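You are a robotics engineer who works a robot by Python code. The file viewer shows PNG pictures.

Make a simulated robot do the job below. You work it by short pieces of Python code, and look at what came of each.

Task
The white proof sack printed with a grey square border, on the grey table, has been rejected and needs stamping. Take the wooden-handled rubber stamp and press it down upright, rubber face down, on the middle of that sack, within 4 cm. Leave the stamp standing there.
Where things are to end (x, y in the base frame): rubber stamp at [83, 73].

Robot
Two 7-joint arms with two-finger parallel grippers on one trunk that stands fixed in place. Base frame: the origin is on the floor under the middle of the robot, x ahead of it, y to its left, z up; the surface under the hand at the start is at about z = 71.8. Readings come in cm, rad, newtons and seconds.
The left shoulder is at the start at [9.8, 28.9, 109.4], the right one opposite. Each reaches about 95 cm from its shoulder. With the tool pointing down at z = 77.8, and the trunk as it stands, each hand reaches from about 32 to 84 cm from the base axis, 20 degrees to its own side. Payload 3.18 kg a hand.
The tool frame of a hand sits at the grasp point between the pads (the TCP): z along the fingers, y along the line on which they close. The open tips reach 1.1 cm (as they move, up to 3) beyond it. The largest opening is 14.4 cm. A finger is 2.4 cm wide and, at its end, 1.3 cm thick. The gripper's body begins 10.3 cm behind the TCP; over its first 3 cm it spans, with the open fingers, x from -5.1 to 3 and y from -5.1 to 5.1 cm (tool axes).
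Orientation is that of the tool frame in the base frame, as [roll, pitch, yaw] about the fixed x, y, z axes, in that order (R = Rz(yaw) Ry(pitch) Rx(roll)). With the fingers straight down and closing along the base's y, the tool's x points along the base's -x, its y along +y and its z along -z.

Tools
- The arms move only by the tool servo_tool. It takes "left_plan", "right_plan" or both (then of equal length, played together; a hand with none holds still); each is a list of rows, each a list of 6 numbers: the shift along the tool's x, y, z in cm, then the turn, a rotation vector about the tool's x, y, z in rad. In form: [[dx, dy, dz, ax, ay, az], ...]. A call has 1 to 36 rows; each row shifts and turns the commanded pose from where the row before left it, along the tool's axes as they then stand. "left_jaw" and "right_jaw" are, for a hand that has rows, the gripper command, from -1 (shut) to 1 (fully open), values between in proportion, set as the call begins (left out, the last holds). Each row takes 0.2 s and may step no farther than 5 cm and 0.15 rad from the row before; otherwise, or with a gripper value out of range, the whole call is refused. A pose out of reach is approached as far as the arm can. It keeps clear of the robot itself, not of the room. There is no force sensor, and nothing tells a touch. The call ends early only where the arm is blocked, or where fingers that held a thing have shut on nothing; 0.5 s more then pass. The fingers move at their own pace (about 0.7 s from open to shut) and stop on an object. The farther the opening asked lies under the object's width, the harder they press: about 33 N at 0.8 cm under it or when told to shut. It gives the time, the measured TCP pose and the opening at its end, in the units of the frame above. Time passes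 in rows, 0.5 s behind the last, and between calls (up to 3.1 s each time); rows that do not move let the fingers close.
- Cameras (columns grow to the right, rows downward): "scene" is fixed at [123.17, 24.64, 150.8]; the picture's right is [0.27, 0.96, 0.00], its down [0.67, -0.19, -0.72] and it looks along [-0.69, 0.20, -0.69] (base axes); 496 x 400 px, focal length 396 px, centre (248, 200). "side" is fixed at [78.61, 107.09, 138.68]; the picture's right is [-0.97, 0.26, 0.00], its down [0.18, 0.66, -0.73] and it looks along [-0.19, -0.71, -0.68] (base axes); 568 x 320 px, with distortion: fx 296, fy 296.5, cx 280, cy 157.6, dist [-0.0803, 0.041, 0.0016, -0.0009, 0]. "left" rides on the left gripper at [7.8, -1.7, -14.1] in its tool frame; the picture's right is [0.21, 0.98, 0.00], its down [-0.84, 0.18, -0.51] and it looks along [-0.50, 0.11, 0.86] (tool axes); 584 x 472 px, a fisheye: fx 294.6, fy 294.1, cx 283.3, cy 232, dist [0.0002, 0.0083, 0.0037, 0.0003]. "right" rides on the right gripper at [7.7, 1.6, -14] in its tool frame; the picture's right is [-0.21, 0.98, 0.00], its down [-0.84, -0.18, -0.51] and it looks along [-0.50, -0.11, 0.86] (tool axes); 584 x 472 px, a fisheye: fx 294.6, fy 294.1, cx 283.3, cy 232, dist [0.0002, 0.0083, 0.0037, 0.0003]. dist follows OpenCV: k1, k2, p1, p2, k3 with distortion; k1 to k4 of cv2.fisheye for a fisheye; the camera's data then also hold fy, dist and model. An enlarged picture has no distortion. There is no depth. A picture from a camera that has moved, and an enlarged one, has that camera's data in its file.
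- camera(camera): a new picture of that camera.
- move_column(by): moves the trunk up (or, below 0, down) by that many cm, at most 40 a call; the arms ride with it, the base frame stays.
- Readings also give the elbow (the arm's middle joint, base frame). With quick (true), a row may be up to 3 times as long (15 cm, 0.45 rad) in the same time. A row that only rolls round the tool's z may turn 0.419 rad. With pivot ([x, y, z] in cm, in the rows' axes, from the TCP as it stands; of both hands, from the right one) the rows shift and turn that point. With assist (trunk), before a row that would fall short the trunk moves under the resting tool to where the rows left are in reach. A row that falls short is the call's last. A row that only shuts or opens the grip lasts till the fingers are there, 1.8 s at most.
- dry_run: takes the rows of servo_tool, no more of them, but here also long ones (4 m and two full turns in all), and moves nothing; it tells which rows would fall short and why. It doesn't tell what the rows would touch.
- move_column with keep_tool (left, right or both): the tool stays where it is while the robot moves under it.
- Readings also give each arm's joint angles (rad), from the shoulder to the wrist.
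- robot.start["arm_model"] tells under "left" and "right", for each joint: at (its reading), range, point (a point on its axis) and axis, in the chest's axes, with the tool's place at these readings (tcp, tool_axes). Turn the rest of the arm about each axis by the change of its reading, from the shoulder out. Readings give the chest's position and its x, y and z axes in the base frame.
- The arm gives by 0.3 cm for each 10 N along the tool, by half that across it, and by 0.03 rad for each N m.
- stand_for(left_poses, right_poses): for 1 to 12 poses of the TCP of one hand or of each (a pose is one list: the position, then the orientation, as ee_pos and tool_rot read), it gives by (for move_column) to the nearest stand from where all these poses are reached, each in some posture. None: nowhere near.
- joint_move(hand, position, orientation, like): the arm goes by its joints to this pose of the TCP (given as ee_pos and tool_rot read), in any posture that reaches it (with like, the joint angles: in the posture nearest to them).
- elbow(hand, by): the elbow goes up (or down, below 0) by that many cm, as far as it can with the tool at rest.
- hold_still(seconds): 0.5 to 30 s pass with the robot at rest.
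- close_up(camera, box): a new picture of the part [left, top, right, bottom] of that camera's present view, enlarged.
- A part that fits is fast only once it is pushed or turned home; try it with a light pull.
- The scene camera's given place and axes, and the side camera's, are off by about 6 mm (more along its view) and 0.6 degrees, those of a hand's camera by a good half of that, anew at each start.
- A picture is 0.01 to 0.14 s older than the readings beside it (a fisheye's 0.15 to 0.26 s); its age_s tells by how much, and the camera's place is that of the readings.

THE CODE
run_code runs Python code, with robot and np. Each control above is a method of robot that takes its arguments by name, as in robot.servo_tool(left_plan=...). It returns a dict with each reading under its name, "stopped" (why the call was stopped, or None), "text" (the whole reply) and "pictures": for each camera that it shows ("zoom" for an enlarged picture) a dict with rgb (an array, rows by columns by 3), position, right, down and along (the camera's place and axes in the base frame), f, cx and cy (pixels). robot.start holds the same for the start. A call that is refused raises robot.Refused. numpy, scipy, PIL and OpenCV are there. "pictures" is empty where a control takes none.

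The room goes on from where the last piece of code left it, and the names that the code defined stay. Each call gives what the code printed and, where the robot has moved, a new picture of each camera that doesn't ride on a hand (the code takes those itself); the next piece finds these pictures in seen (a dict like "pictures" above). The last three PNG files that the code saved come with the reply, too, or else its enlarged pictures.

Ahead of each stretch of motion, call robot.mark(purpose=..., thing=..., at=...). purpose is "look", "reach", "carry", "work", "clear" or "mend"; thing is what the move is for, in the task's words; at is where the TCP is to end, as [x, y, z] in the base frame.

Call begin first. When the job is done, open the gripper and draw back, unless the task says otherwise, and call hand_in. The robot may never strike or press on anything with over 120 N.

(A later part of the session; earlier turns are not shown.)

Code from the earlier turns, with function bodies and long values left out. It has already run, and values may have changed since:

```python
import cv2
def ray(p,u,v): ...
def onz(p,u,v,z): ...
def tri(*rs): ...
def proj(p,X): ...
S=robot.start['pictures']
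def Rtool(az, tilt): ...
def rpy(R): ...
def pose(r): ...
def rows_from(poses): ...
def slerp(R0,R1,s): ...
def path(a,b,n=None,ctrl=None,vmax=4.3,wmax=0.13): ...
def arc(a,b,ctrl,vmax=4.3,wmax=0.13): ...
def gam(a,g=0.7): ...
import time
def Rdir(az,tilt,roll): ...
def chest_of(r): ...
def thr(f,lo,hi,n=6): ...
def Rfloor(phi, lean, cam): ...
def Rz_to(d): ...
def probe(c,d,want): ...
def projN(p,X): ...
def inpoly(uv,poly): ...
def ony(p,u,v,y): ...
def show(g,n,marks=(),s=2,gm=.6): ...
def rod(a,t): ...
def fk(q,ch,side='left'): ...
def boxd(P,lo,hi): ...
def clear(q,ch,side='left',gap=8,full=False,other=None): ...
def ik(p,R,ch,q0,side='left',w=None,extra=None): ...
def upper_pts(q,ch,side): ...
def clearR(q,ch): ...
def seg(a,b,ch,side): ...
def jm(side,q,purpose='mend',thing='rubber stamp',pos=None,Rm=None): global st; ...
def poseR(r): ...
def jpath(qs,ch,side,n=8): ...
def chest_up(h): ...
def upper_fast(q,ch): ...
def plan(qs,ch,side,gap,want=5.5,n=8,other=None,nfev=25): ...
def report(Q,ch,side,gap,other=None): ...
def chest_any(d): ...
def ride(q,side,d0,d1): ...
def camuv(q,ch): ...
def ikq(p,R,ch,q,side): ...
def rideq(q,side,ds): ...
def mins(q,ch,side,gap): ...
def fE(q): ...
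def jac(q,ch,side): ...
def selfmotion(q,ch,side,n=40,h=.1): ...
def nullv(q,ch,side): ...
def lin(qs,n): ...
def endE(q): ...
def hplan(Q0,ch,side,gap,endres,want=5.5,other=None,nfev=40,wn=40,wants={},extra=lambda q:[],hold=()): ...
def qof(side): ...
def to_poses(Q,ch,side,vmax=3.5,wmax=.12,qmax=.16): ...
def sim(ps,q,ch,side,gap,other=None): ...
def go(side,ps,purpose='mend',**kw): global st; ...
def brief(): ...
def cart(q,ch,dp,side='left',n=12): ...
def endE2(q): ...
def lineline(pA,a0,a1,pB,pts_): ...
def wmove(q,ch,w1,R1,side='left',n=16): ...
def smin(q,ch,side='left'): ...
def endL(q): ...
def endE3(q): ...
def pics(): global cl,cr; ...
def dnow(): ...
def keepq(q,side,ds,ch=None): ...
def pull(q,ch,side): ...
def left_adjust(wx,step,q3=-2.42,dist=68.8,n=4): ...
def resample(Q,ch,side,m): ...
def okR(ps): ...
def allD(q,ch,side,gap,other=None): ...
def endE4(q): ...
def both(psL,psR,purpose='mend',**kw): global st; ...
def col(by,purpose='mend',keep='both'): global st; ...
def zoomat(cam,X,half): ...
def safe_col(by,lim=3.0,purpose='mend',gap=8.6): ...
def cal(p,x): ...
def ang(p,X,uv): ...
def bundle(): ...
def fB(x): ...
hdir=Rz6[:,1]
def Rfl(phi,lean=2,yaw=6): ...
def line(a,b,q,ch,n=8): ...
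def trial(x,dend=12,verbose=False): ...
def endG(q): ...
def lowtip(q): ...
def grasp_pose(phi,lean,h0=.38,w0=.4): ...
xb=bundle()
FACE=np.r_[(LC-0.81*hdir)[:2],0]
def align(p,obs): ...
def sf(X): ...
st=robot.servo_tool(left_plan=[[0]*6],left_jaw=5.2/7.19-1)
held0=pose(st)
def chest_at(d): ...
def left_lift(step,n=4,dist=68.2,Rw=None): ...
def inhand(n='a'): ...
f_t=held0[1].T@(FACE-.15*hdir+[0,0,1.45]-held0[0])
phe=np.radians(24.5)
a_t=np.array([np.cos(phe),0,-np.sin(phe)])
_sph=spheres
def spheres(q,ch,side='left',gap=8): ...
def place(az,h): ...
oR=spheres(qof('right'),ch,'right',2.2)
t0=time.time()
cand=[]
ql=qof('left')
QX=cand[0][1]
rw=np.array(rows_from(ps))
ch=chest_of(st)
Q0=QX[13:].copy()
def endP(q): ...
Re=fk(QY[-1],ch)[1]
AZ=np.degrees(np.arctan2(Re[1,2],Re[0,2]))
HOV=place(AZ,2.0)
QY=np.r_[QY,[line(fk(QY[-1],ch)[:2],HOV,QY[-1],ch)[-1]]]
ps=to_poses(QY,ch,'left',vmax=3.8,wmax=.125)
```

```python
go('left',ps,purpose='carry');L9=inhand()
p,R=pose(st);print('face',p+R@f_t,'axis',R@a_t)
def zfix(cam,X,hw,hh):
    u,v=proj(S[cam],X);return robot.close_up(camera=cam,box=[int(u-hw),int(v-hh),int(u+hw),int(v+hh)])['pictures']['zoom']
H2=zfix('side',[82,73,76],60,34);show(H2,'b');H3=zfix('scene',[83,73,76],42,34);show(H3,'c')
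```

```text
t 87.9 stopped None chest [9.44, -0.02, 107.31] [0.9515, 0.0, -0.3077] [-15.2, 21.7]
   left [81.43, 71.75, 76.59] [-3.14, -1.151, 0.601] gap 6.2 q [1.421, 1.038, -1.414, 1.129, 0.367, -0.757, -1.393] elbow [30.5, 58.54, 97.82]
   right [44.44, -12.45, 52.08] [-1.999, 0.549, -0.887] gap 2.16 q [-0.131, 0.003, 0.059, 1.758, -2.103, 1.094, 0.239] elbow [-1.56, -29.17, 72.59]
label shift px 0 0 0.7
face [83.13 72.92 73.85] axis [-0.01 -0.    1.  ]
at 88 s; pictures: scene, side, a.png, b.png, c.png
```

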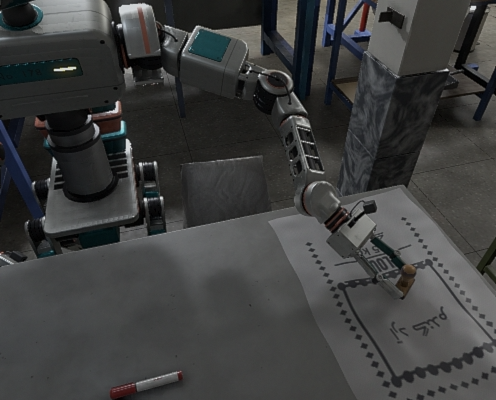

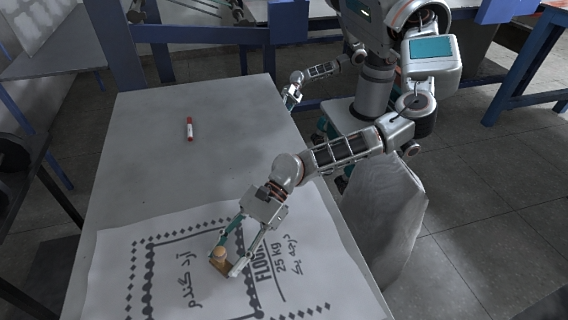

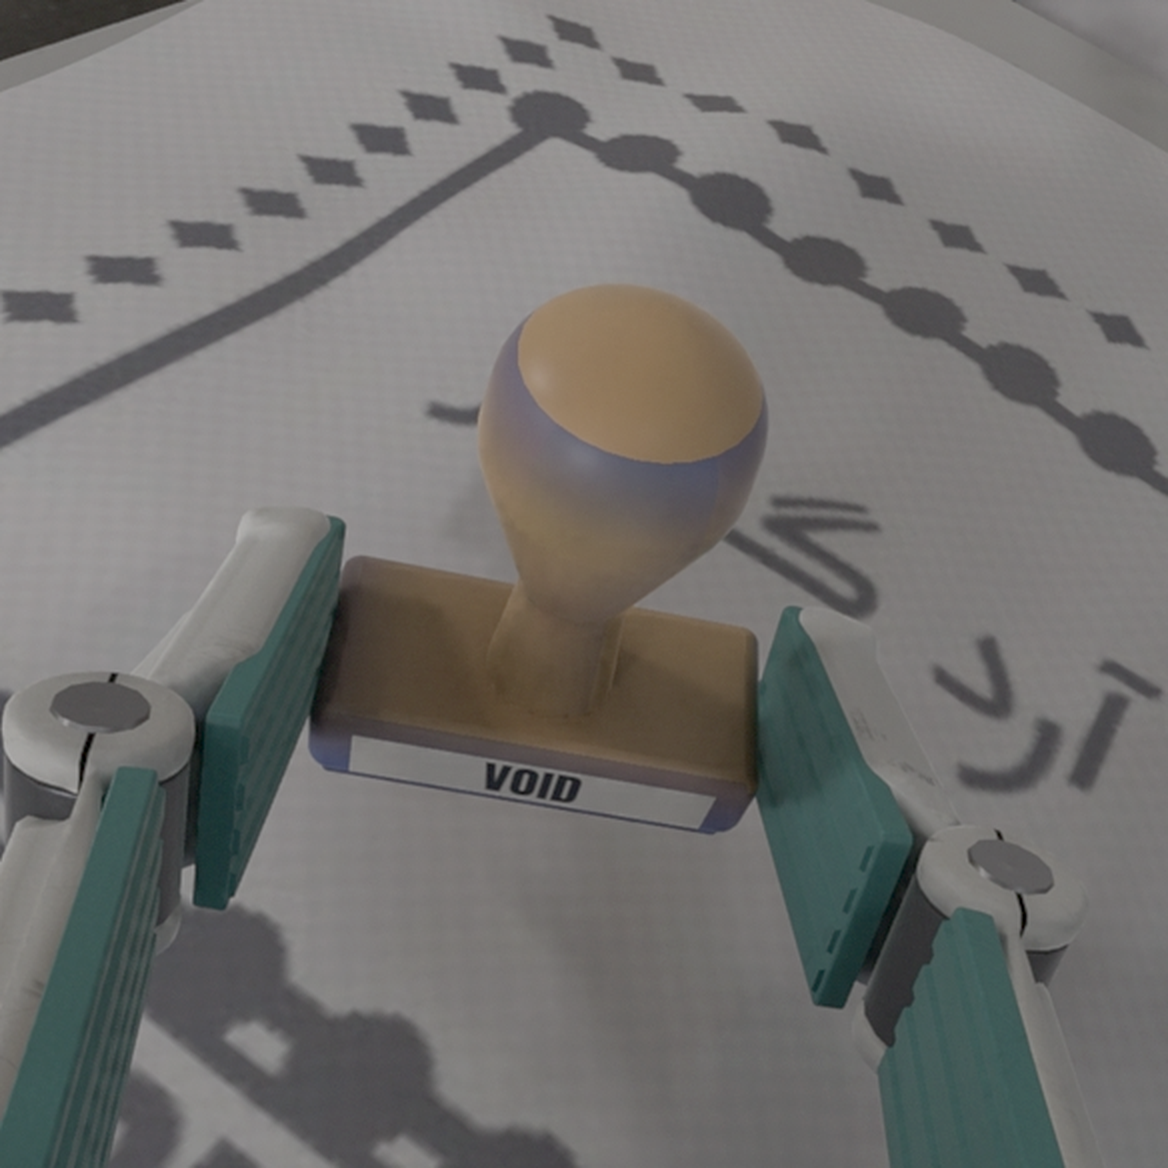

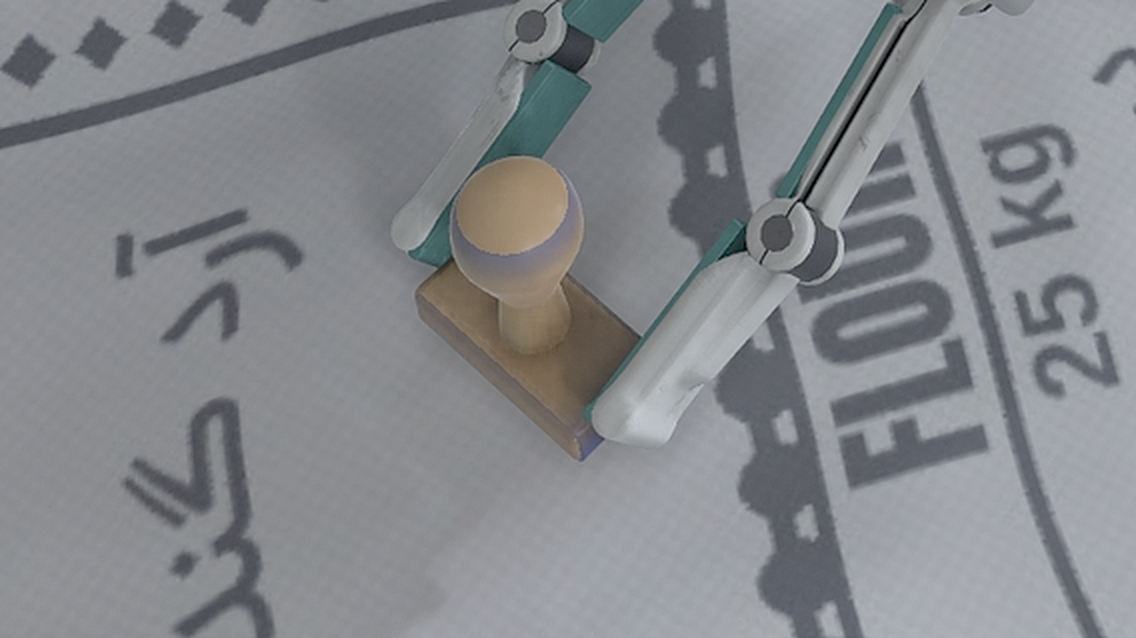

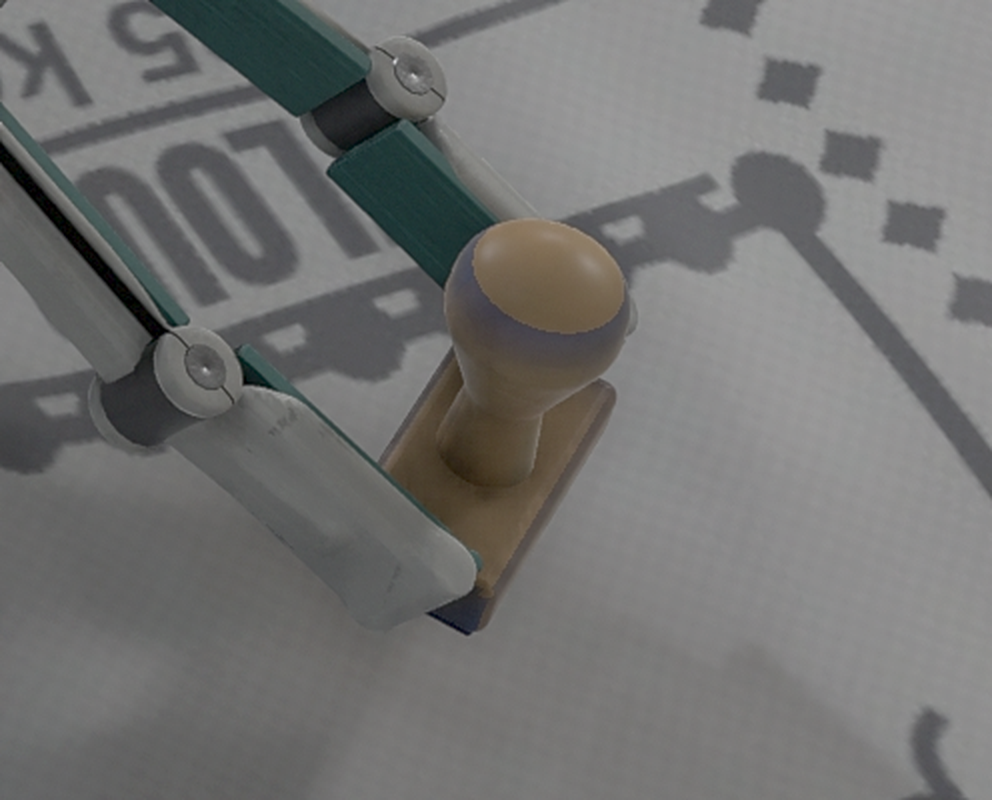

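```python
def t2(a,b,A=None,B=None): return tri(ray(A or H2,a[0]/2,a[1]/2),ray(B or H3,b[0]/2,b[1]/2))
rim=t2((513,206),(548,276));nb=t2((535,322),(487,449));print(rim,nb);v=rim[0]-nb[0];print('tilt deg',np.degrees(v[:2]/v[2]))
print('block top corners',t2((419,292),(488,592)),t2((574,433),(611,385)))
print('L stem',t2((827,394),(355,257)),t2((834,419),(388,247)),'L corner',t2((962,366),(297,120)))
c9=cal(L9,xb)
print('arabic strokes',tri(ray(H2,126/2,483/2),ray(c9,775/2,500/2)),tri(ray(H2,167/2,340/2),ray(c9,988/2,640/2)),'scallop hole',tri(ray(H2,807/2,527/2),ray(c9,257/2,1046/2)),tri(ray(H2,785/2,440/2),ray(c9,257/2,1046/2)))
print('rim via hand+side',tri(ray(H2,513/2,206/2),ray(c9,641/2,375/2)),'expected',p+R@(f_t+7.1*a_t))
```

```text
(array([82.98, 72.34, 80.59]), [0.2, 0.2]) (array([83.22, 72.52, 75.33]), [0.23, 0.23])
tilt deg [-2.61 -1.96]
block top corners (array([85.96, 70.88, 75.2 ]), [0.22, 0.22]) (array([82.62, 75.63, 75.37]), [0.2, 0.2])
L stem (array([76.45, 74.63, 71.93]), [0.28, 0.28]) (array([76.43, 75.37, 72.  ]), [0.3, 0.3]) L corner (array([73.04, 75.06, 72.33]), [0.39, 0.39])
arabic strokes (array([92.82, 73.42, 72.63]), [1.03, 1.03]) (array([92.45, 68.93, 72.29]), [0.2, 0.2]) scallop hole (array([78.07, 74.89, 66.37]), [0.89, 0.89]) (array([77.79, 73.9 , 69.12]), [0.39, 0.39])
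rim via hand+side (array([82.66, 72.66, 81.09]), [0.16, 0.16]) expected [83.08 72.88 80.95]
at 88 s; pictures: none, as the robot has not moved
```

```python
phe=np.radians(27.4);a_t=np.array([np.cos(phe),0,-np.sin(phe)])
RP=Rdir(AZ,90-27.4,180);hov=pose(st);qh=qof('left');chh=chest_of(st);f0=hov[0]+hov[1]@f_t;print('by joints',fk(qh,chh)[0]+fk(qh,chh)[1]@f_t)
ps=[hov]
for s,z in ((.35,73.6),(.75,73.2),(1,72.8),(1,72.5),(1,72.25),(1,72.05),(1,71.88),(1,71.75),(1,71.75)):
    Rs=slerp(hov[1],RP,s);ps.append((np.r_[f0[:2]+s*([83,73]-f0[:2]),z]-Rs@f_t,Rs))
go('left',ps,purpose='work');cmdz=71.75
def state():
    p,R=pose(st);f=fk(qof('left'),chest_of(st));print('cmd z',cmdz,'face',p+R@f_t,'by joints',f[0]+f[1]@f_t,'axis',np.degrees(R@a_t)[:2])
state();LA=inhand();J2=zfix('side',[82,73,76],60,34);show(J2,'b');J3=zfix('scene',[83,73,76],42,34);show(J3,'c')
```

```text
by joints [83.01 73.03 73.86]
t 89.8 stopped None chest [9.41, -0.04, 107.46] [0.9524, 0.0, -0.305] [-15.2, 21.7]
   left [81.47, 71.93, 74.58] [3.134, -1.087, 0.607] gap 6.2 q [1.454, 1.012, -1.48, 1.066, 0.468, -0.71, -1.463] elbow [31.22, 58.03, 97.81]
   right [44.42, -12.45, 52.08] [-1.999, 0.549, -0.887] gap 2.16 q [-0.133, 0.002, 0.059, 1.752, -2.101, 1.094, 0.237] elbow [-1.57, -29.04, 72.48]
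cmd z 71.75 face [83.03 72.98 71.71] by joints [82.98 73.   71.92] axis [0.15 0.35]
label shift px 0 0 0.8
at 90 s; pictures: scene, side, a.png, b.png, c.png
```

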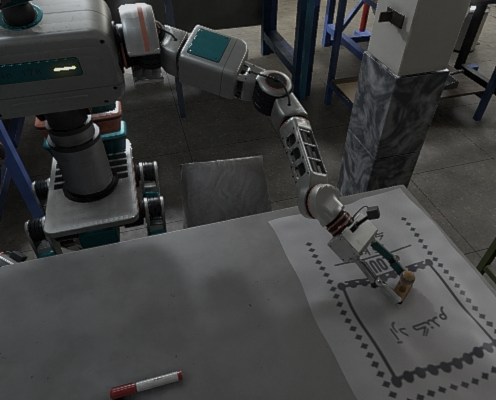

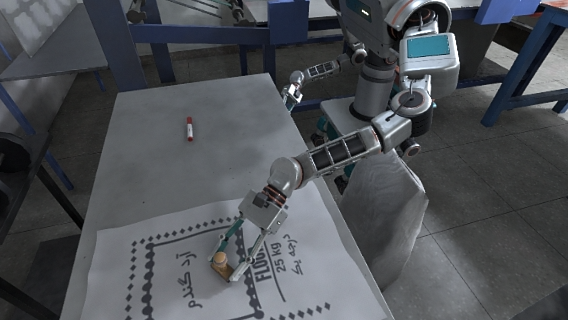

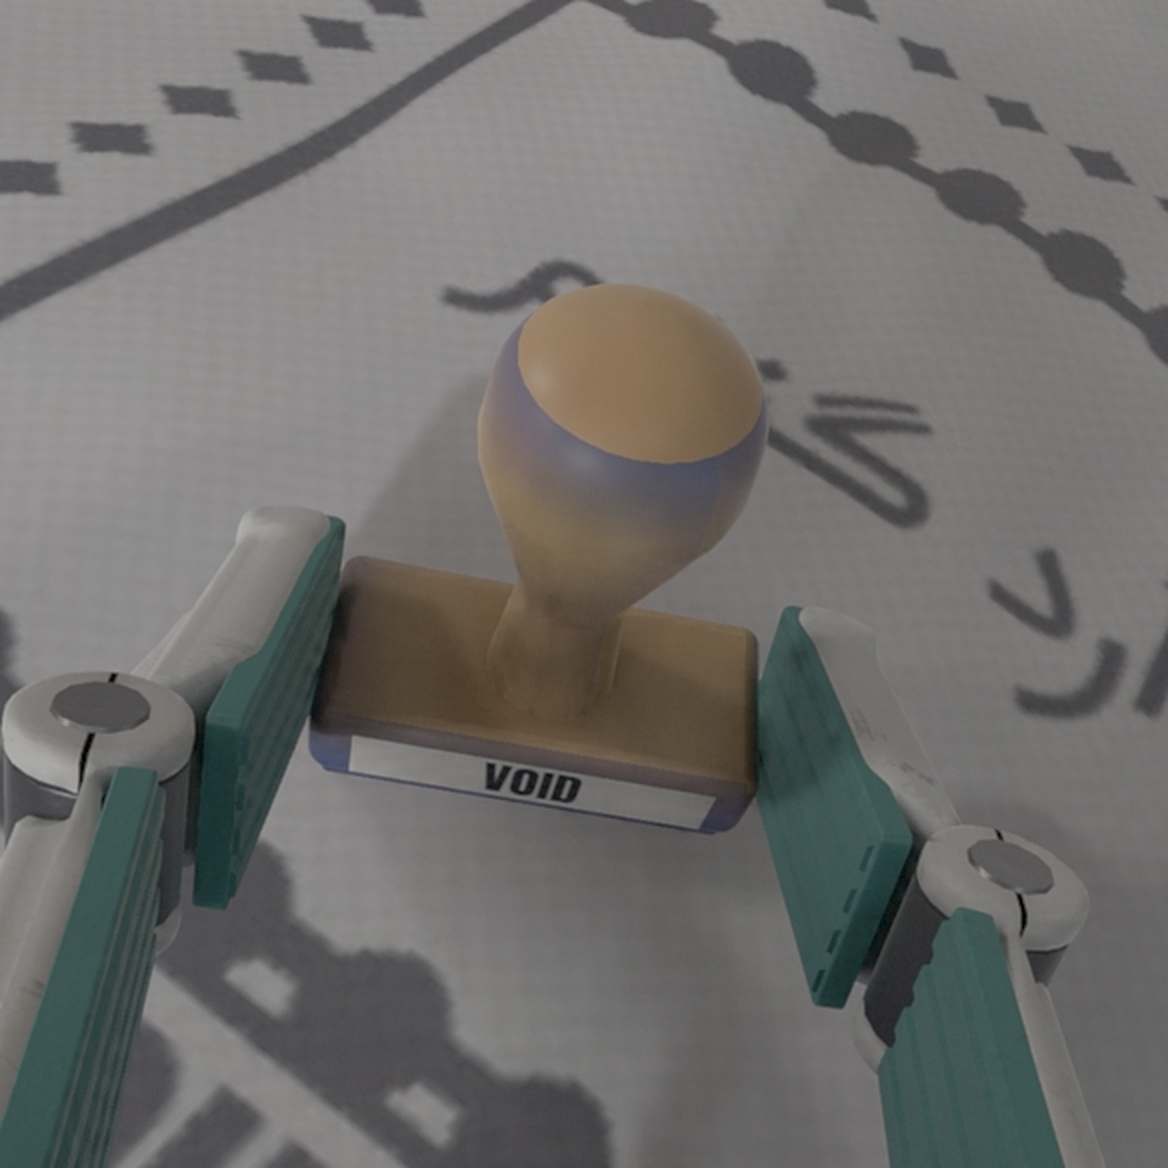

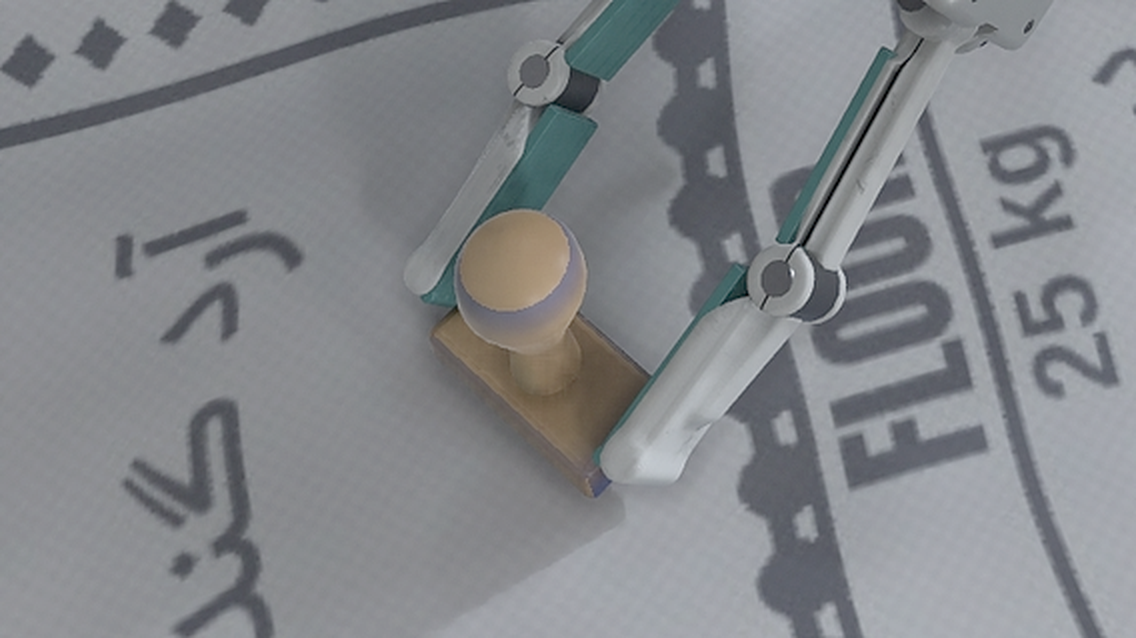

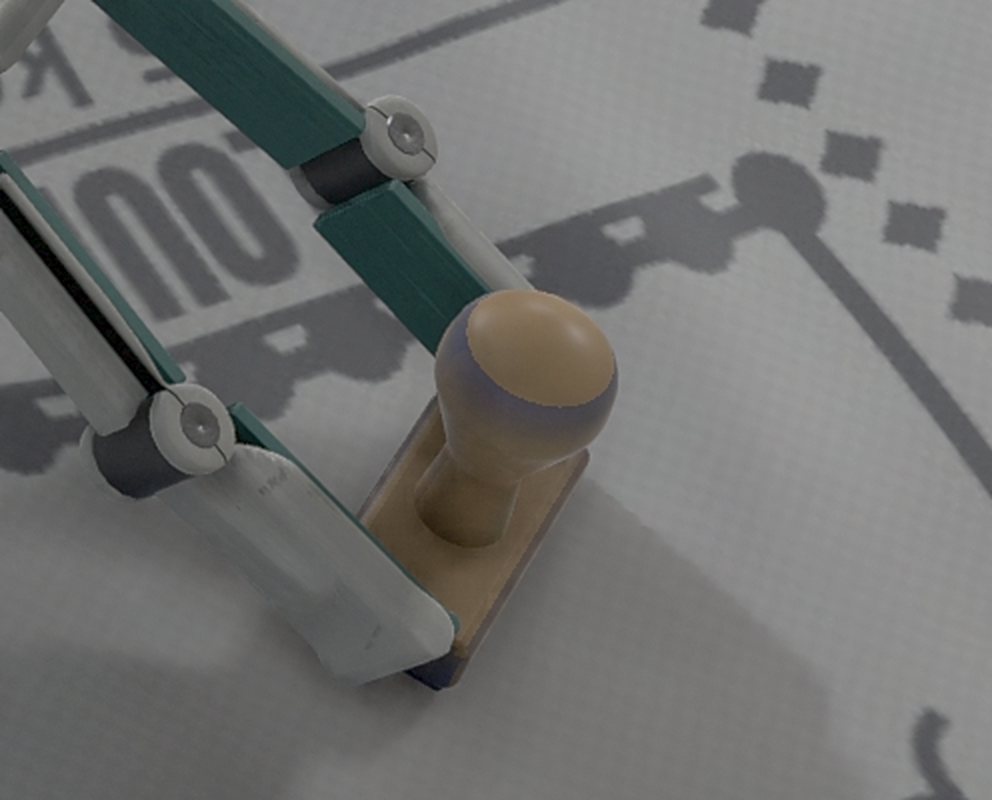

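```python
print('corner',t2((434,335),(460,650),J2,J3),'rim',t2((516,261),(541,349),J2,J3),'neck',t2((545,363),(463,510),J2,J3))
def shift(A,B,box):
    a=cv2.cvtColor(A['rgb'],cv2.COLOR_RGB2GRAY).astype(np.float32);b=cv2.cvtColor(B['rgb'],cv2.COLOR_RGB2GRAY).astype(np.float32)
    a=cv2.resize(a,None,fx=4,fy=4,interpolation=cv2.INTER_CUBIC);b=cv2.resize(b,None,fx=4,fy=4,interpolation=cv2.INTER_CUBIC);l,t,r,bt=[2*x for x in box]
    m=cv2.matchTemplate(b,a[t:bt,l:r],cv2.TM_CCOEFF_NORMED);loc=cv2.minMaxLoc(m)[3];return np.array([loc[0]-l,loc[1]-t])/2
def moved(K2,K3,what=(('knob',(516,261),(541,349),(470,225,570,335),(470,290,620,420)),('knuckle',(776,278),(200,425),(752,250,812,312),(155,388,232,470)))):
    for n,a,b,ba,bb in what: print(n,'moved',t2(a+shift(J2,K2,ba),b+shift(J3,K3,bb),J2,J3)[0]-t2(a,b,J2,J3)[0])
def vert(dz,n,hold=0,purpose='work',**kw):
    global st,cmdz
    R=pose(st)[1];robot.mark(purpose=purpose,thing='rubber stamp',at=(pose(st)[0]+[0,0,dz]).round(1).tolist())
    st=robot.servo_tool(left_plan=[(R.T@[0,0,dz/n]).tolist()+[0,0,0]]*n+[[0]*6]*hold,**kw);cmdz+=dz;brief();state()
vert(-.5,3,1)
LB=inhand();K2=zfix('side',[82,73,76],60,34);show(K2,'b');K3=zfix('scene',[83,73,76],42,34);show(K3,'c');moved(K2,K3)
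```

```text
corner (array([85.92, 70.97, 73.09]), [0.21, 0.21]) rim (array([83.25, 72.63, 78.59]), [0.23, 0.23]) neck (array([83.25, 72.59, 73.3 ]), [0.24, 0.24])
t 90.7 stopped None chest [9.38, -0.04, 107.44] [0.9527, 0.0002, -0.304] [-15.2, 21.7]
   left [81.38, 72.06, 74.71] [-3.14, -1.094, 0.601] gap 6.2 q [1.445, 1.007, -1.475, 1.058, 0.445, -0.707, -1.447] elbow [31.25, 57.77, 97.69]
   right [44.23, -12.5, 52.08] [-2.0, 0.55, -0.885] gap 2.16 q [-0.133, 0.002, 0.059, 1.751, -2.101, 1.094, 0.236] elbow [-1.32, -29.12, 72.35]
cmd z 71.25 face [82.95 73.14 71.86] by joints [83.03 73.14 71.8 ] axis [-0.04 -0.08]
label shift px 0 0 0.75
knob moved [-0.09  0.14 -0.01]
knuckle moved [-0.03  0.13 -0.09]
at 93 s; pictures: scene, side, a.png, b.png, c.png
```

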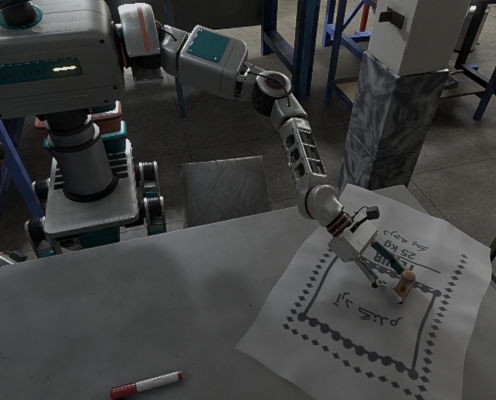

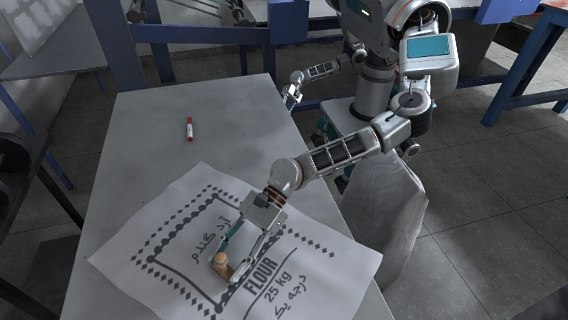

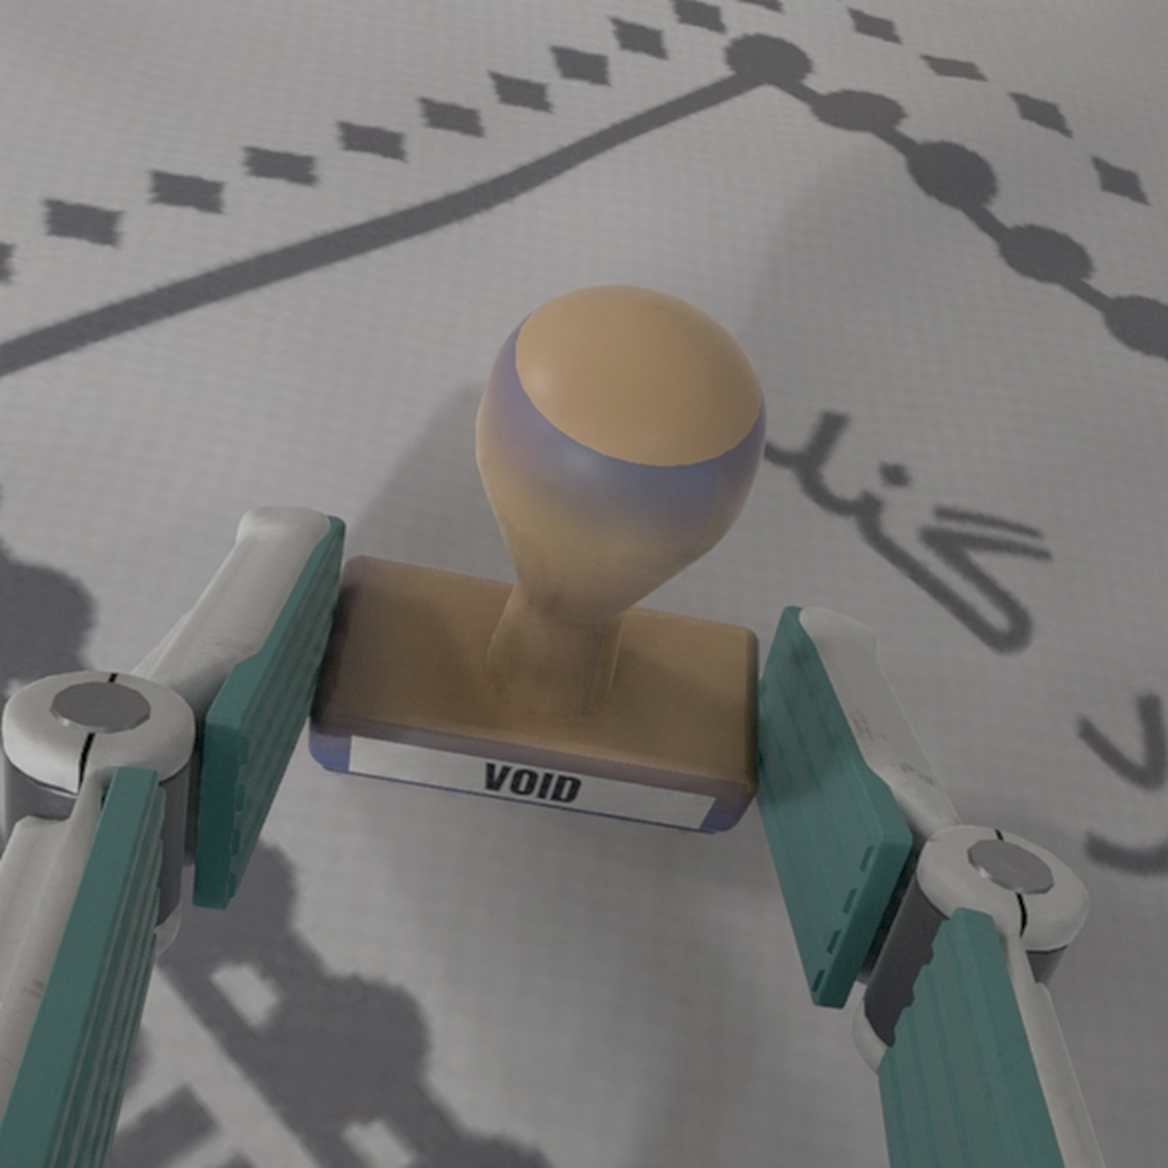

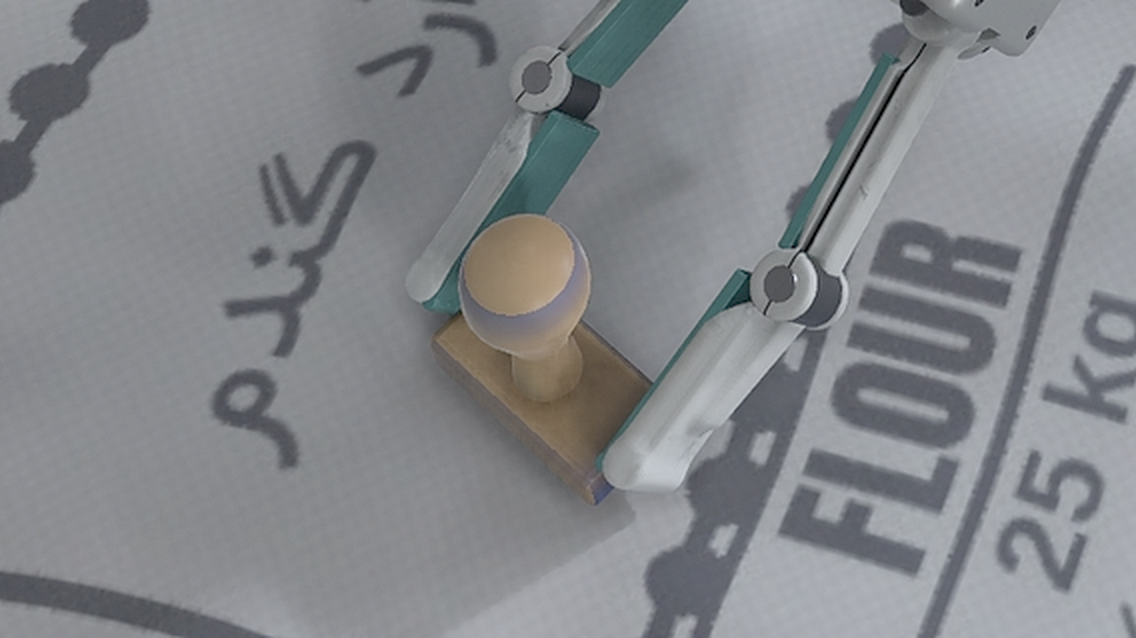

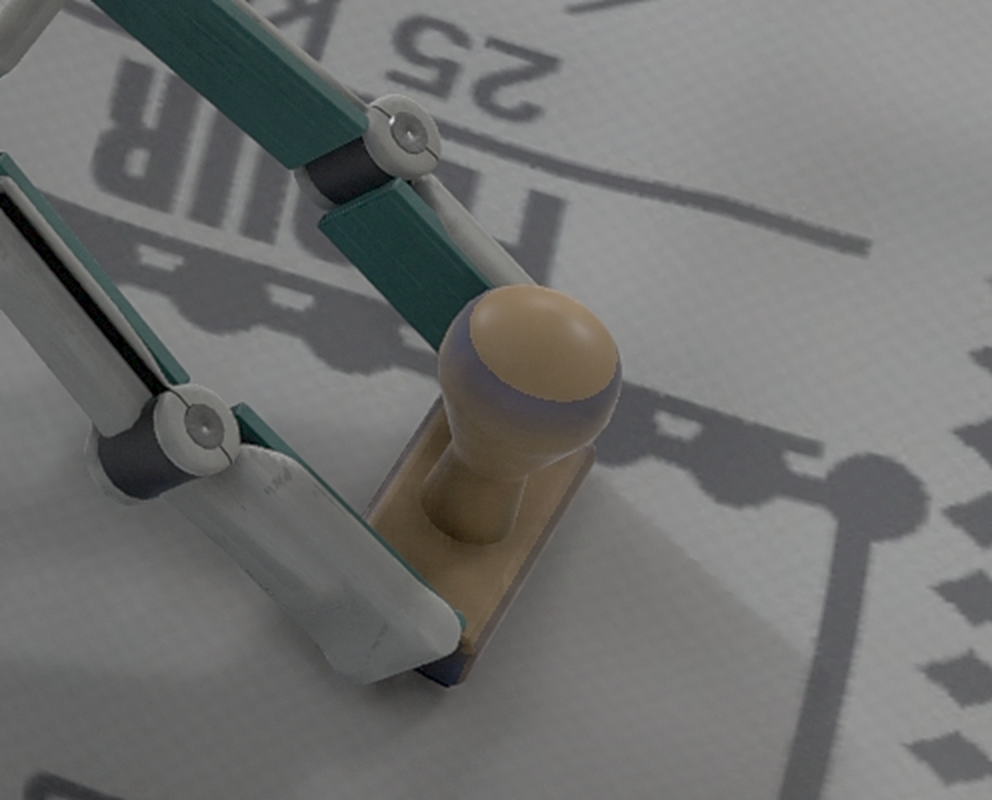

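```python
vert(0.8,1,purpose='mend')
M2=robot.camera(camera='side')['pictures']['side'];M3=robot.camera(camera='scene')['pictures']['scene'];show(M2,'a');show(M3,'b');show(robot.camera(camera='left')['pictures']['left'],'c')
```

```text
t 94.2 stopped None chest [9.37, 0.03, 107.33] [0.9519, 0.0, -0.3063] [-15.2, 21.7]
   left [81.28, 72.1, 74.76] [3.136, -1.085, 0.604] gap 6.2 q [1.457, 1.018, -1.478, 1.072, 0.476, -0.712, -1.473] elbow [31.36, 58.21, 98.06]
   right [44.43, -12.47, 52.04] [-1.998, 0.55, -0.886] gap 2.16 q [-0.131, 0.002, 0.059, 1.756, -2.103, 1.094, 0.239] elbow [-1.41, -28.99, 72.57]
cmd z 72.05 face [82.83 73.15 71.89] by joints [82.8  73.2  71.96] axis [0.27 0.37]
at 94 s; pictures: scene, side, a.png, b.png, c.png
```

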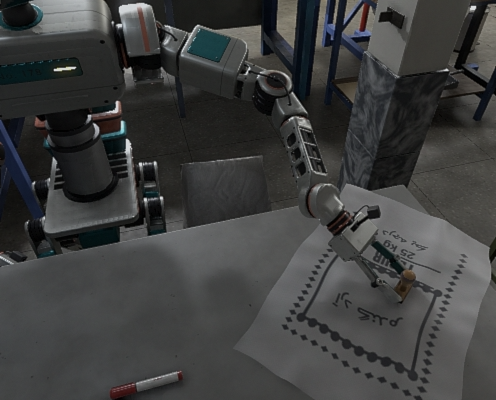

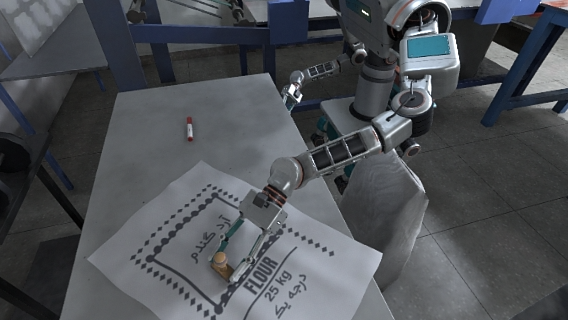

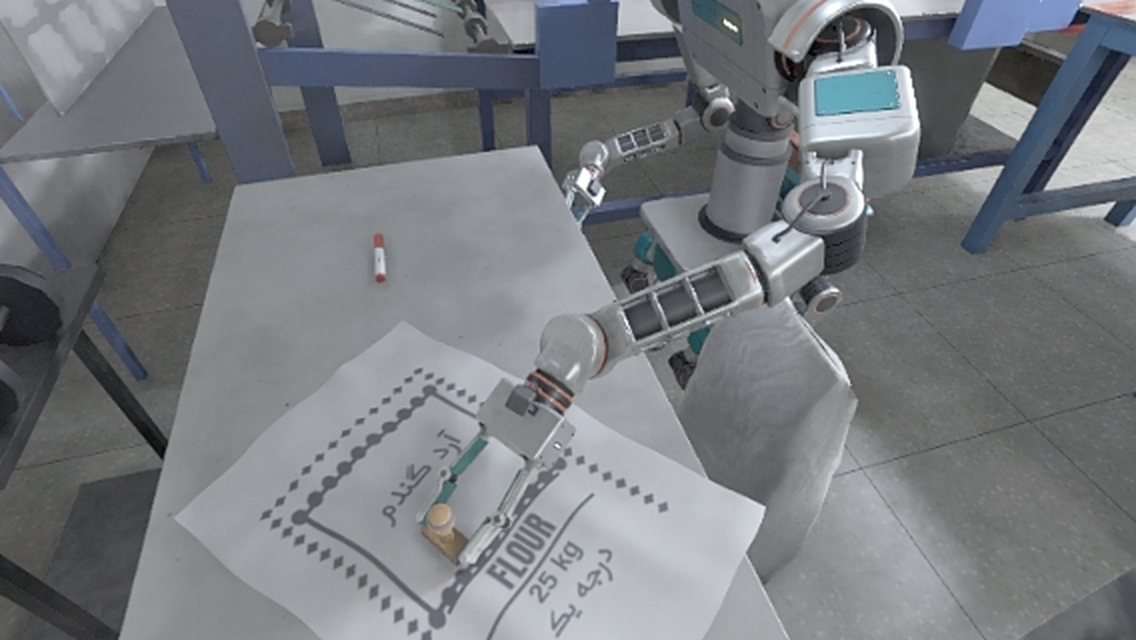

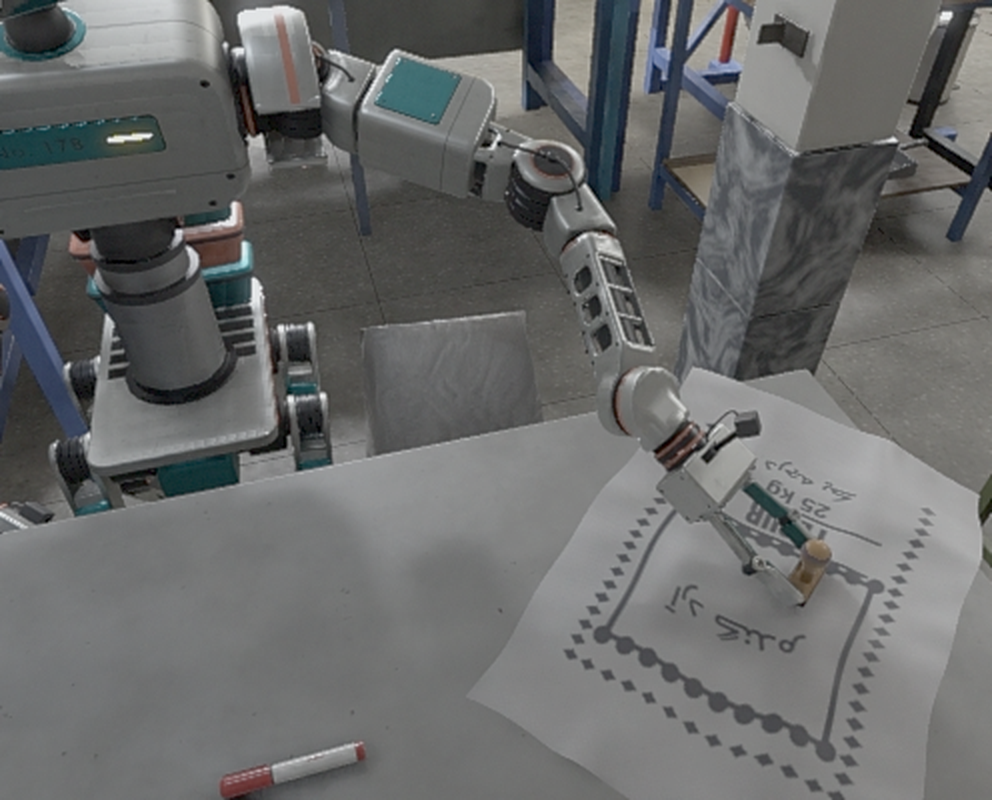

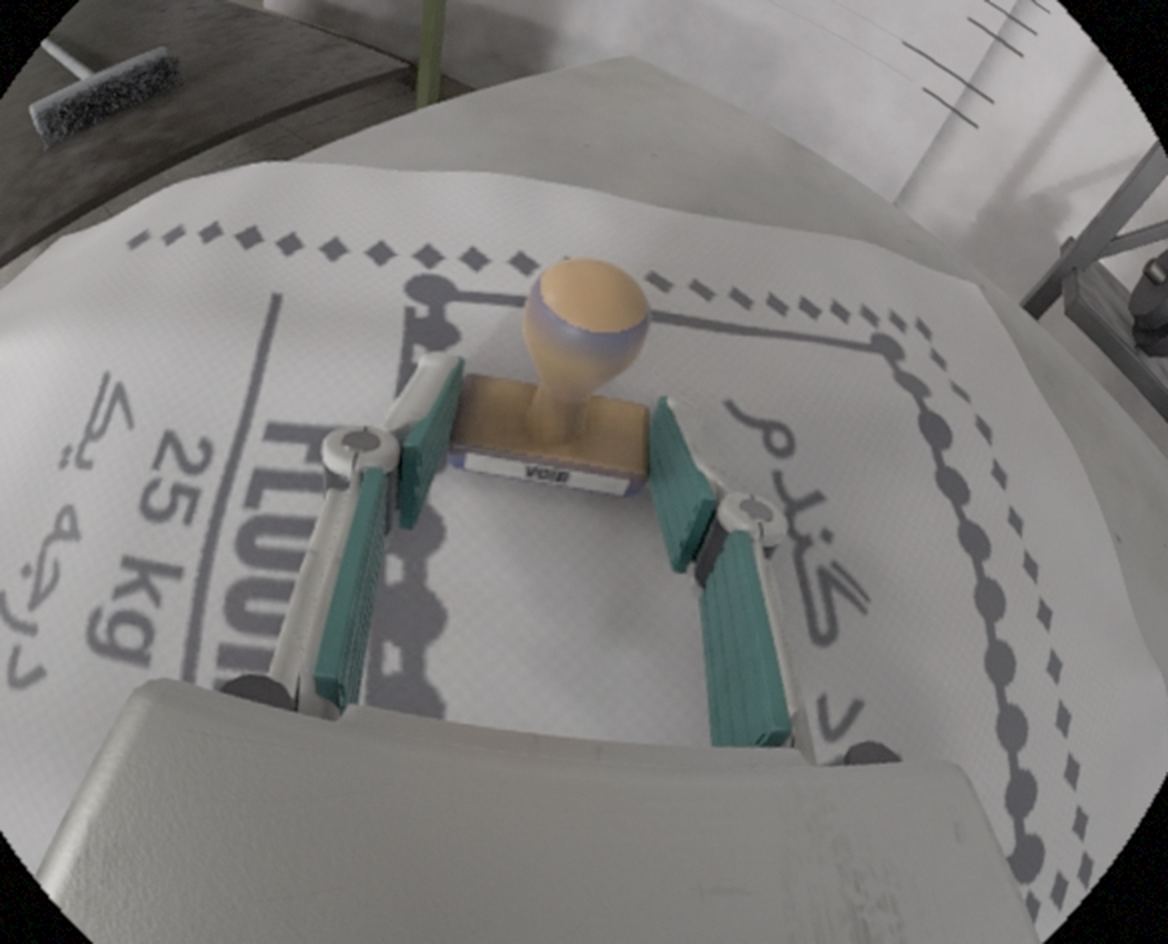

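```python
from PIL import Image
A=robot.camera(camera='scene')['pictures']['scene']
B=robot.camera(camera='side')['pictures']['side']
L=robot.camera(camera='left')['pictures']['left']
print(type(S), S.keys() if hasattr(S,'keys') else None)
def up(a,s=2):
    im=Image.fromarray(np.asarray(a,dtype=np.uint8)); return im.resize((im.width*s,im.height*s),Image.LANCZOS)
s0=robot.start['pictures']
im=Image.new('RGB',(992*2,800)); im.paste(up(s0['scene']['rgb']),(0,0)); im.paste(up(A['rgb']),(992,0)); im.save('a.png')
im=Image.new('RGB',(1136,1280)); im.paste(up(s0['side']['rgb']),(0,0)); im.paste(up(B['rgb']),(0,640)); im.save('b.png')
up(L['rgb']).save('c.png')
import inspect
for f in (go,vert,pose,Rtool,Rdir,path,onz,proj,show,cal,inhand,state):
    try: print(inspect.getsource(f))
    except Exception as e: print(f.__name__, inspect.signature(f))
```

```text
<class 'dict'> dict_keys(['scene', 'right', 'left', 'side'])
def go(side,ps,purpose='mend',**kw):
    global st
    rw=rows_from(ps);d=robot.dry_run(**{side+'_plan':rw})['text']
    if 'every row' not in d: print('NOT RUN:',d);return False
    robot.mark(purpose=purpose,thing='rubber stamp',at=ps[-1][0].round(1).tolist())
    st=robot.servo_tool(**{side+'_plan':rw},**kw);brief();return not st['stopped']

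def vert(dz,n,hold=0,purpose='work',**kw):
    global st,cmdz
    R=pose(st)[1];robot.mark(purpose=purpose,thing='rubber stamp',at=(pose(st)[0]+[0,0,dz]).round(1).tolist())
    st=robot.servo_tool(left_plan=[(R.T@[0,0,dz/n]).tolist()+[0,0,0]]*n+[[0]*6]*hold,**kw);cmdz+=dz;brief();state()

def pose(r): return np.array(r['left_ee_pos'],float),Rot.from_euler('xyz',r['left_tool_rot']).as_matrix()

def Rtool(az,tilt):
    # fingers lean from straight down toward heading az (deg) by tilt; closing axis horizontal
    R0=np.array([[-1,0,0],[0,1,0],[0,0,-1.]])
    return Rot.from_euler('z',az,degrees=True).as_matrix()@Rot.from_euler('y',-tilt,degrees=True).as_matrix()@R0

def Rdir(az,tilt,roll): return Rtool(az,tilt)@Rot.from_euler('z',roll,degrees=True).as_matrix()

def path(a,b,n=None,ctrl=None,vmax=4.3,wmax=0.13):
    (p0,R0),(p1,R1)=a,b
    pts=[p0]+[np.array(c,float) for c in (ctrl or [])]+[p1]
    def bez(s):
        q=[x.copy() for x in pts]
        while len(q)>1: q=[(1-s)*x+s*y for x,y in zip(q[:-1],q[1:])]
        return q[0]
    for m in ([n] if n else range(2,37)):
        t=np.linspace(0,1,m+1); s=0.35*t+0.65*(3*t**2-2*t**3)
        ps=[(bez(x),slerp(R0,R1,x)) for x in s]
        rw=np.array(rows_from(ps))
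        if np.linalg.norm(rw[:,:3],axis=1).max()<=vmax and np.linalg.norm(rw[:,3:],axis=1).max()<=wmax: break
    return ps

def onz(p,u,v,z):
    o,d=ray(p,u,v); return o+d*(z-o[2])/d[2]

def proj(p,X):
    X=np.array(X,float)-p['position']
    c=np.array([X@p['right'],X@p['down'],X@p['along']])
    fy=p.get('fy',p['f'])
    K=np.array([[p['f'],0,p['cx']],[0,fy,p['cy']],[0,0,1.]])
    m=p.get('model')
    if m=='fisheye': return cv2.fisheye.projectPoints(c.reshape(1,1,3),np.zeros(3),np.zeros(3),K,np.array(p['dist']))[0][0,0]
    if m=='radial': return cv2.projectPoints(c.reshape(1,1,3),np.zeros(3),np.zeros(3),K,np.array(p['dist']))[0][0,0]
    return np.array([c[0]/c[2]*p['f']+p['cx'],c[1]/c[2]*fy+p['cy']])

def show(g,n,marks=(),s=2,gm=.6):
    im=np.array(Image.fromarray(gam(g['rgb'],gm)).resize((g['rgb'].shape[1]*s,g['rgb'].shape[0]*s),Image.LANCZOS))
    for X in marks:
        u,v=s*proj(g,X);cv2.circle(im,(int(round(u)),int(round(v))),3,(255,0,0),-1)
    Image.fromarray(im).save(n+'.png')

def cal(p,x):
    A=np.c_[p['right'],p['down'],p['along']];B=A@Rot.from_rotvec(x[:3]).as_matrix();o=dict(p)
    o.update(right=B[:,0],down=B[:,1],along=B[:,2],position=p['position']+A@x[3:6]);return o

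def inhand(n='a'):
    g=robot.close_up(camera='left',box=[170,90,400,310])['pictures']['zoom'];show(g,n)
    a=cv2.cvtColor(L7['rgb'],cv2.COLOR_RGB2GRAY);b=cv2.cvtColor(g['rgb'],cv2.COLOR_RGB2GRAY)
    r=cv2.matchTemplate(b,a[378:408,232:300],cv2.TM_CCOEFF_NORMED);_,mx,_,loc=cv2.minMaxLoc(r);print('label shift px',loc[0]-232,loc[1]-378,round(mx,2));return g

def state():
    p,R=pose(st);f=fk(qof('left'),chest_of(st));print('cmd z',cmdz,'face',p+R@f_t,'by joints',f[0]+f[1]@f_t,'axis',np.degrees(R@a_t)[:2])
at 94 s; pictures: a.png, b.png, c.png
```

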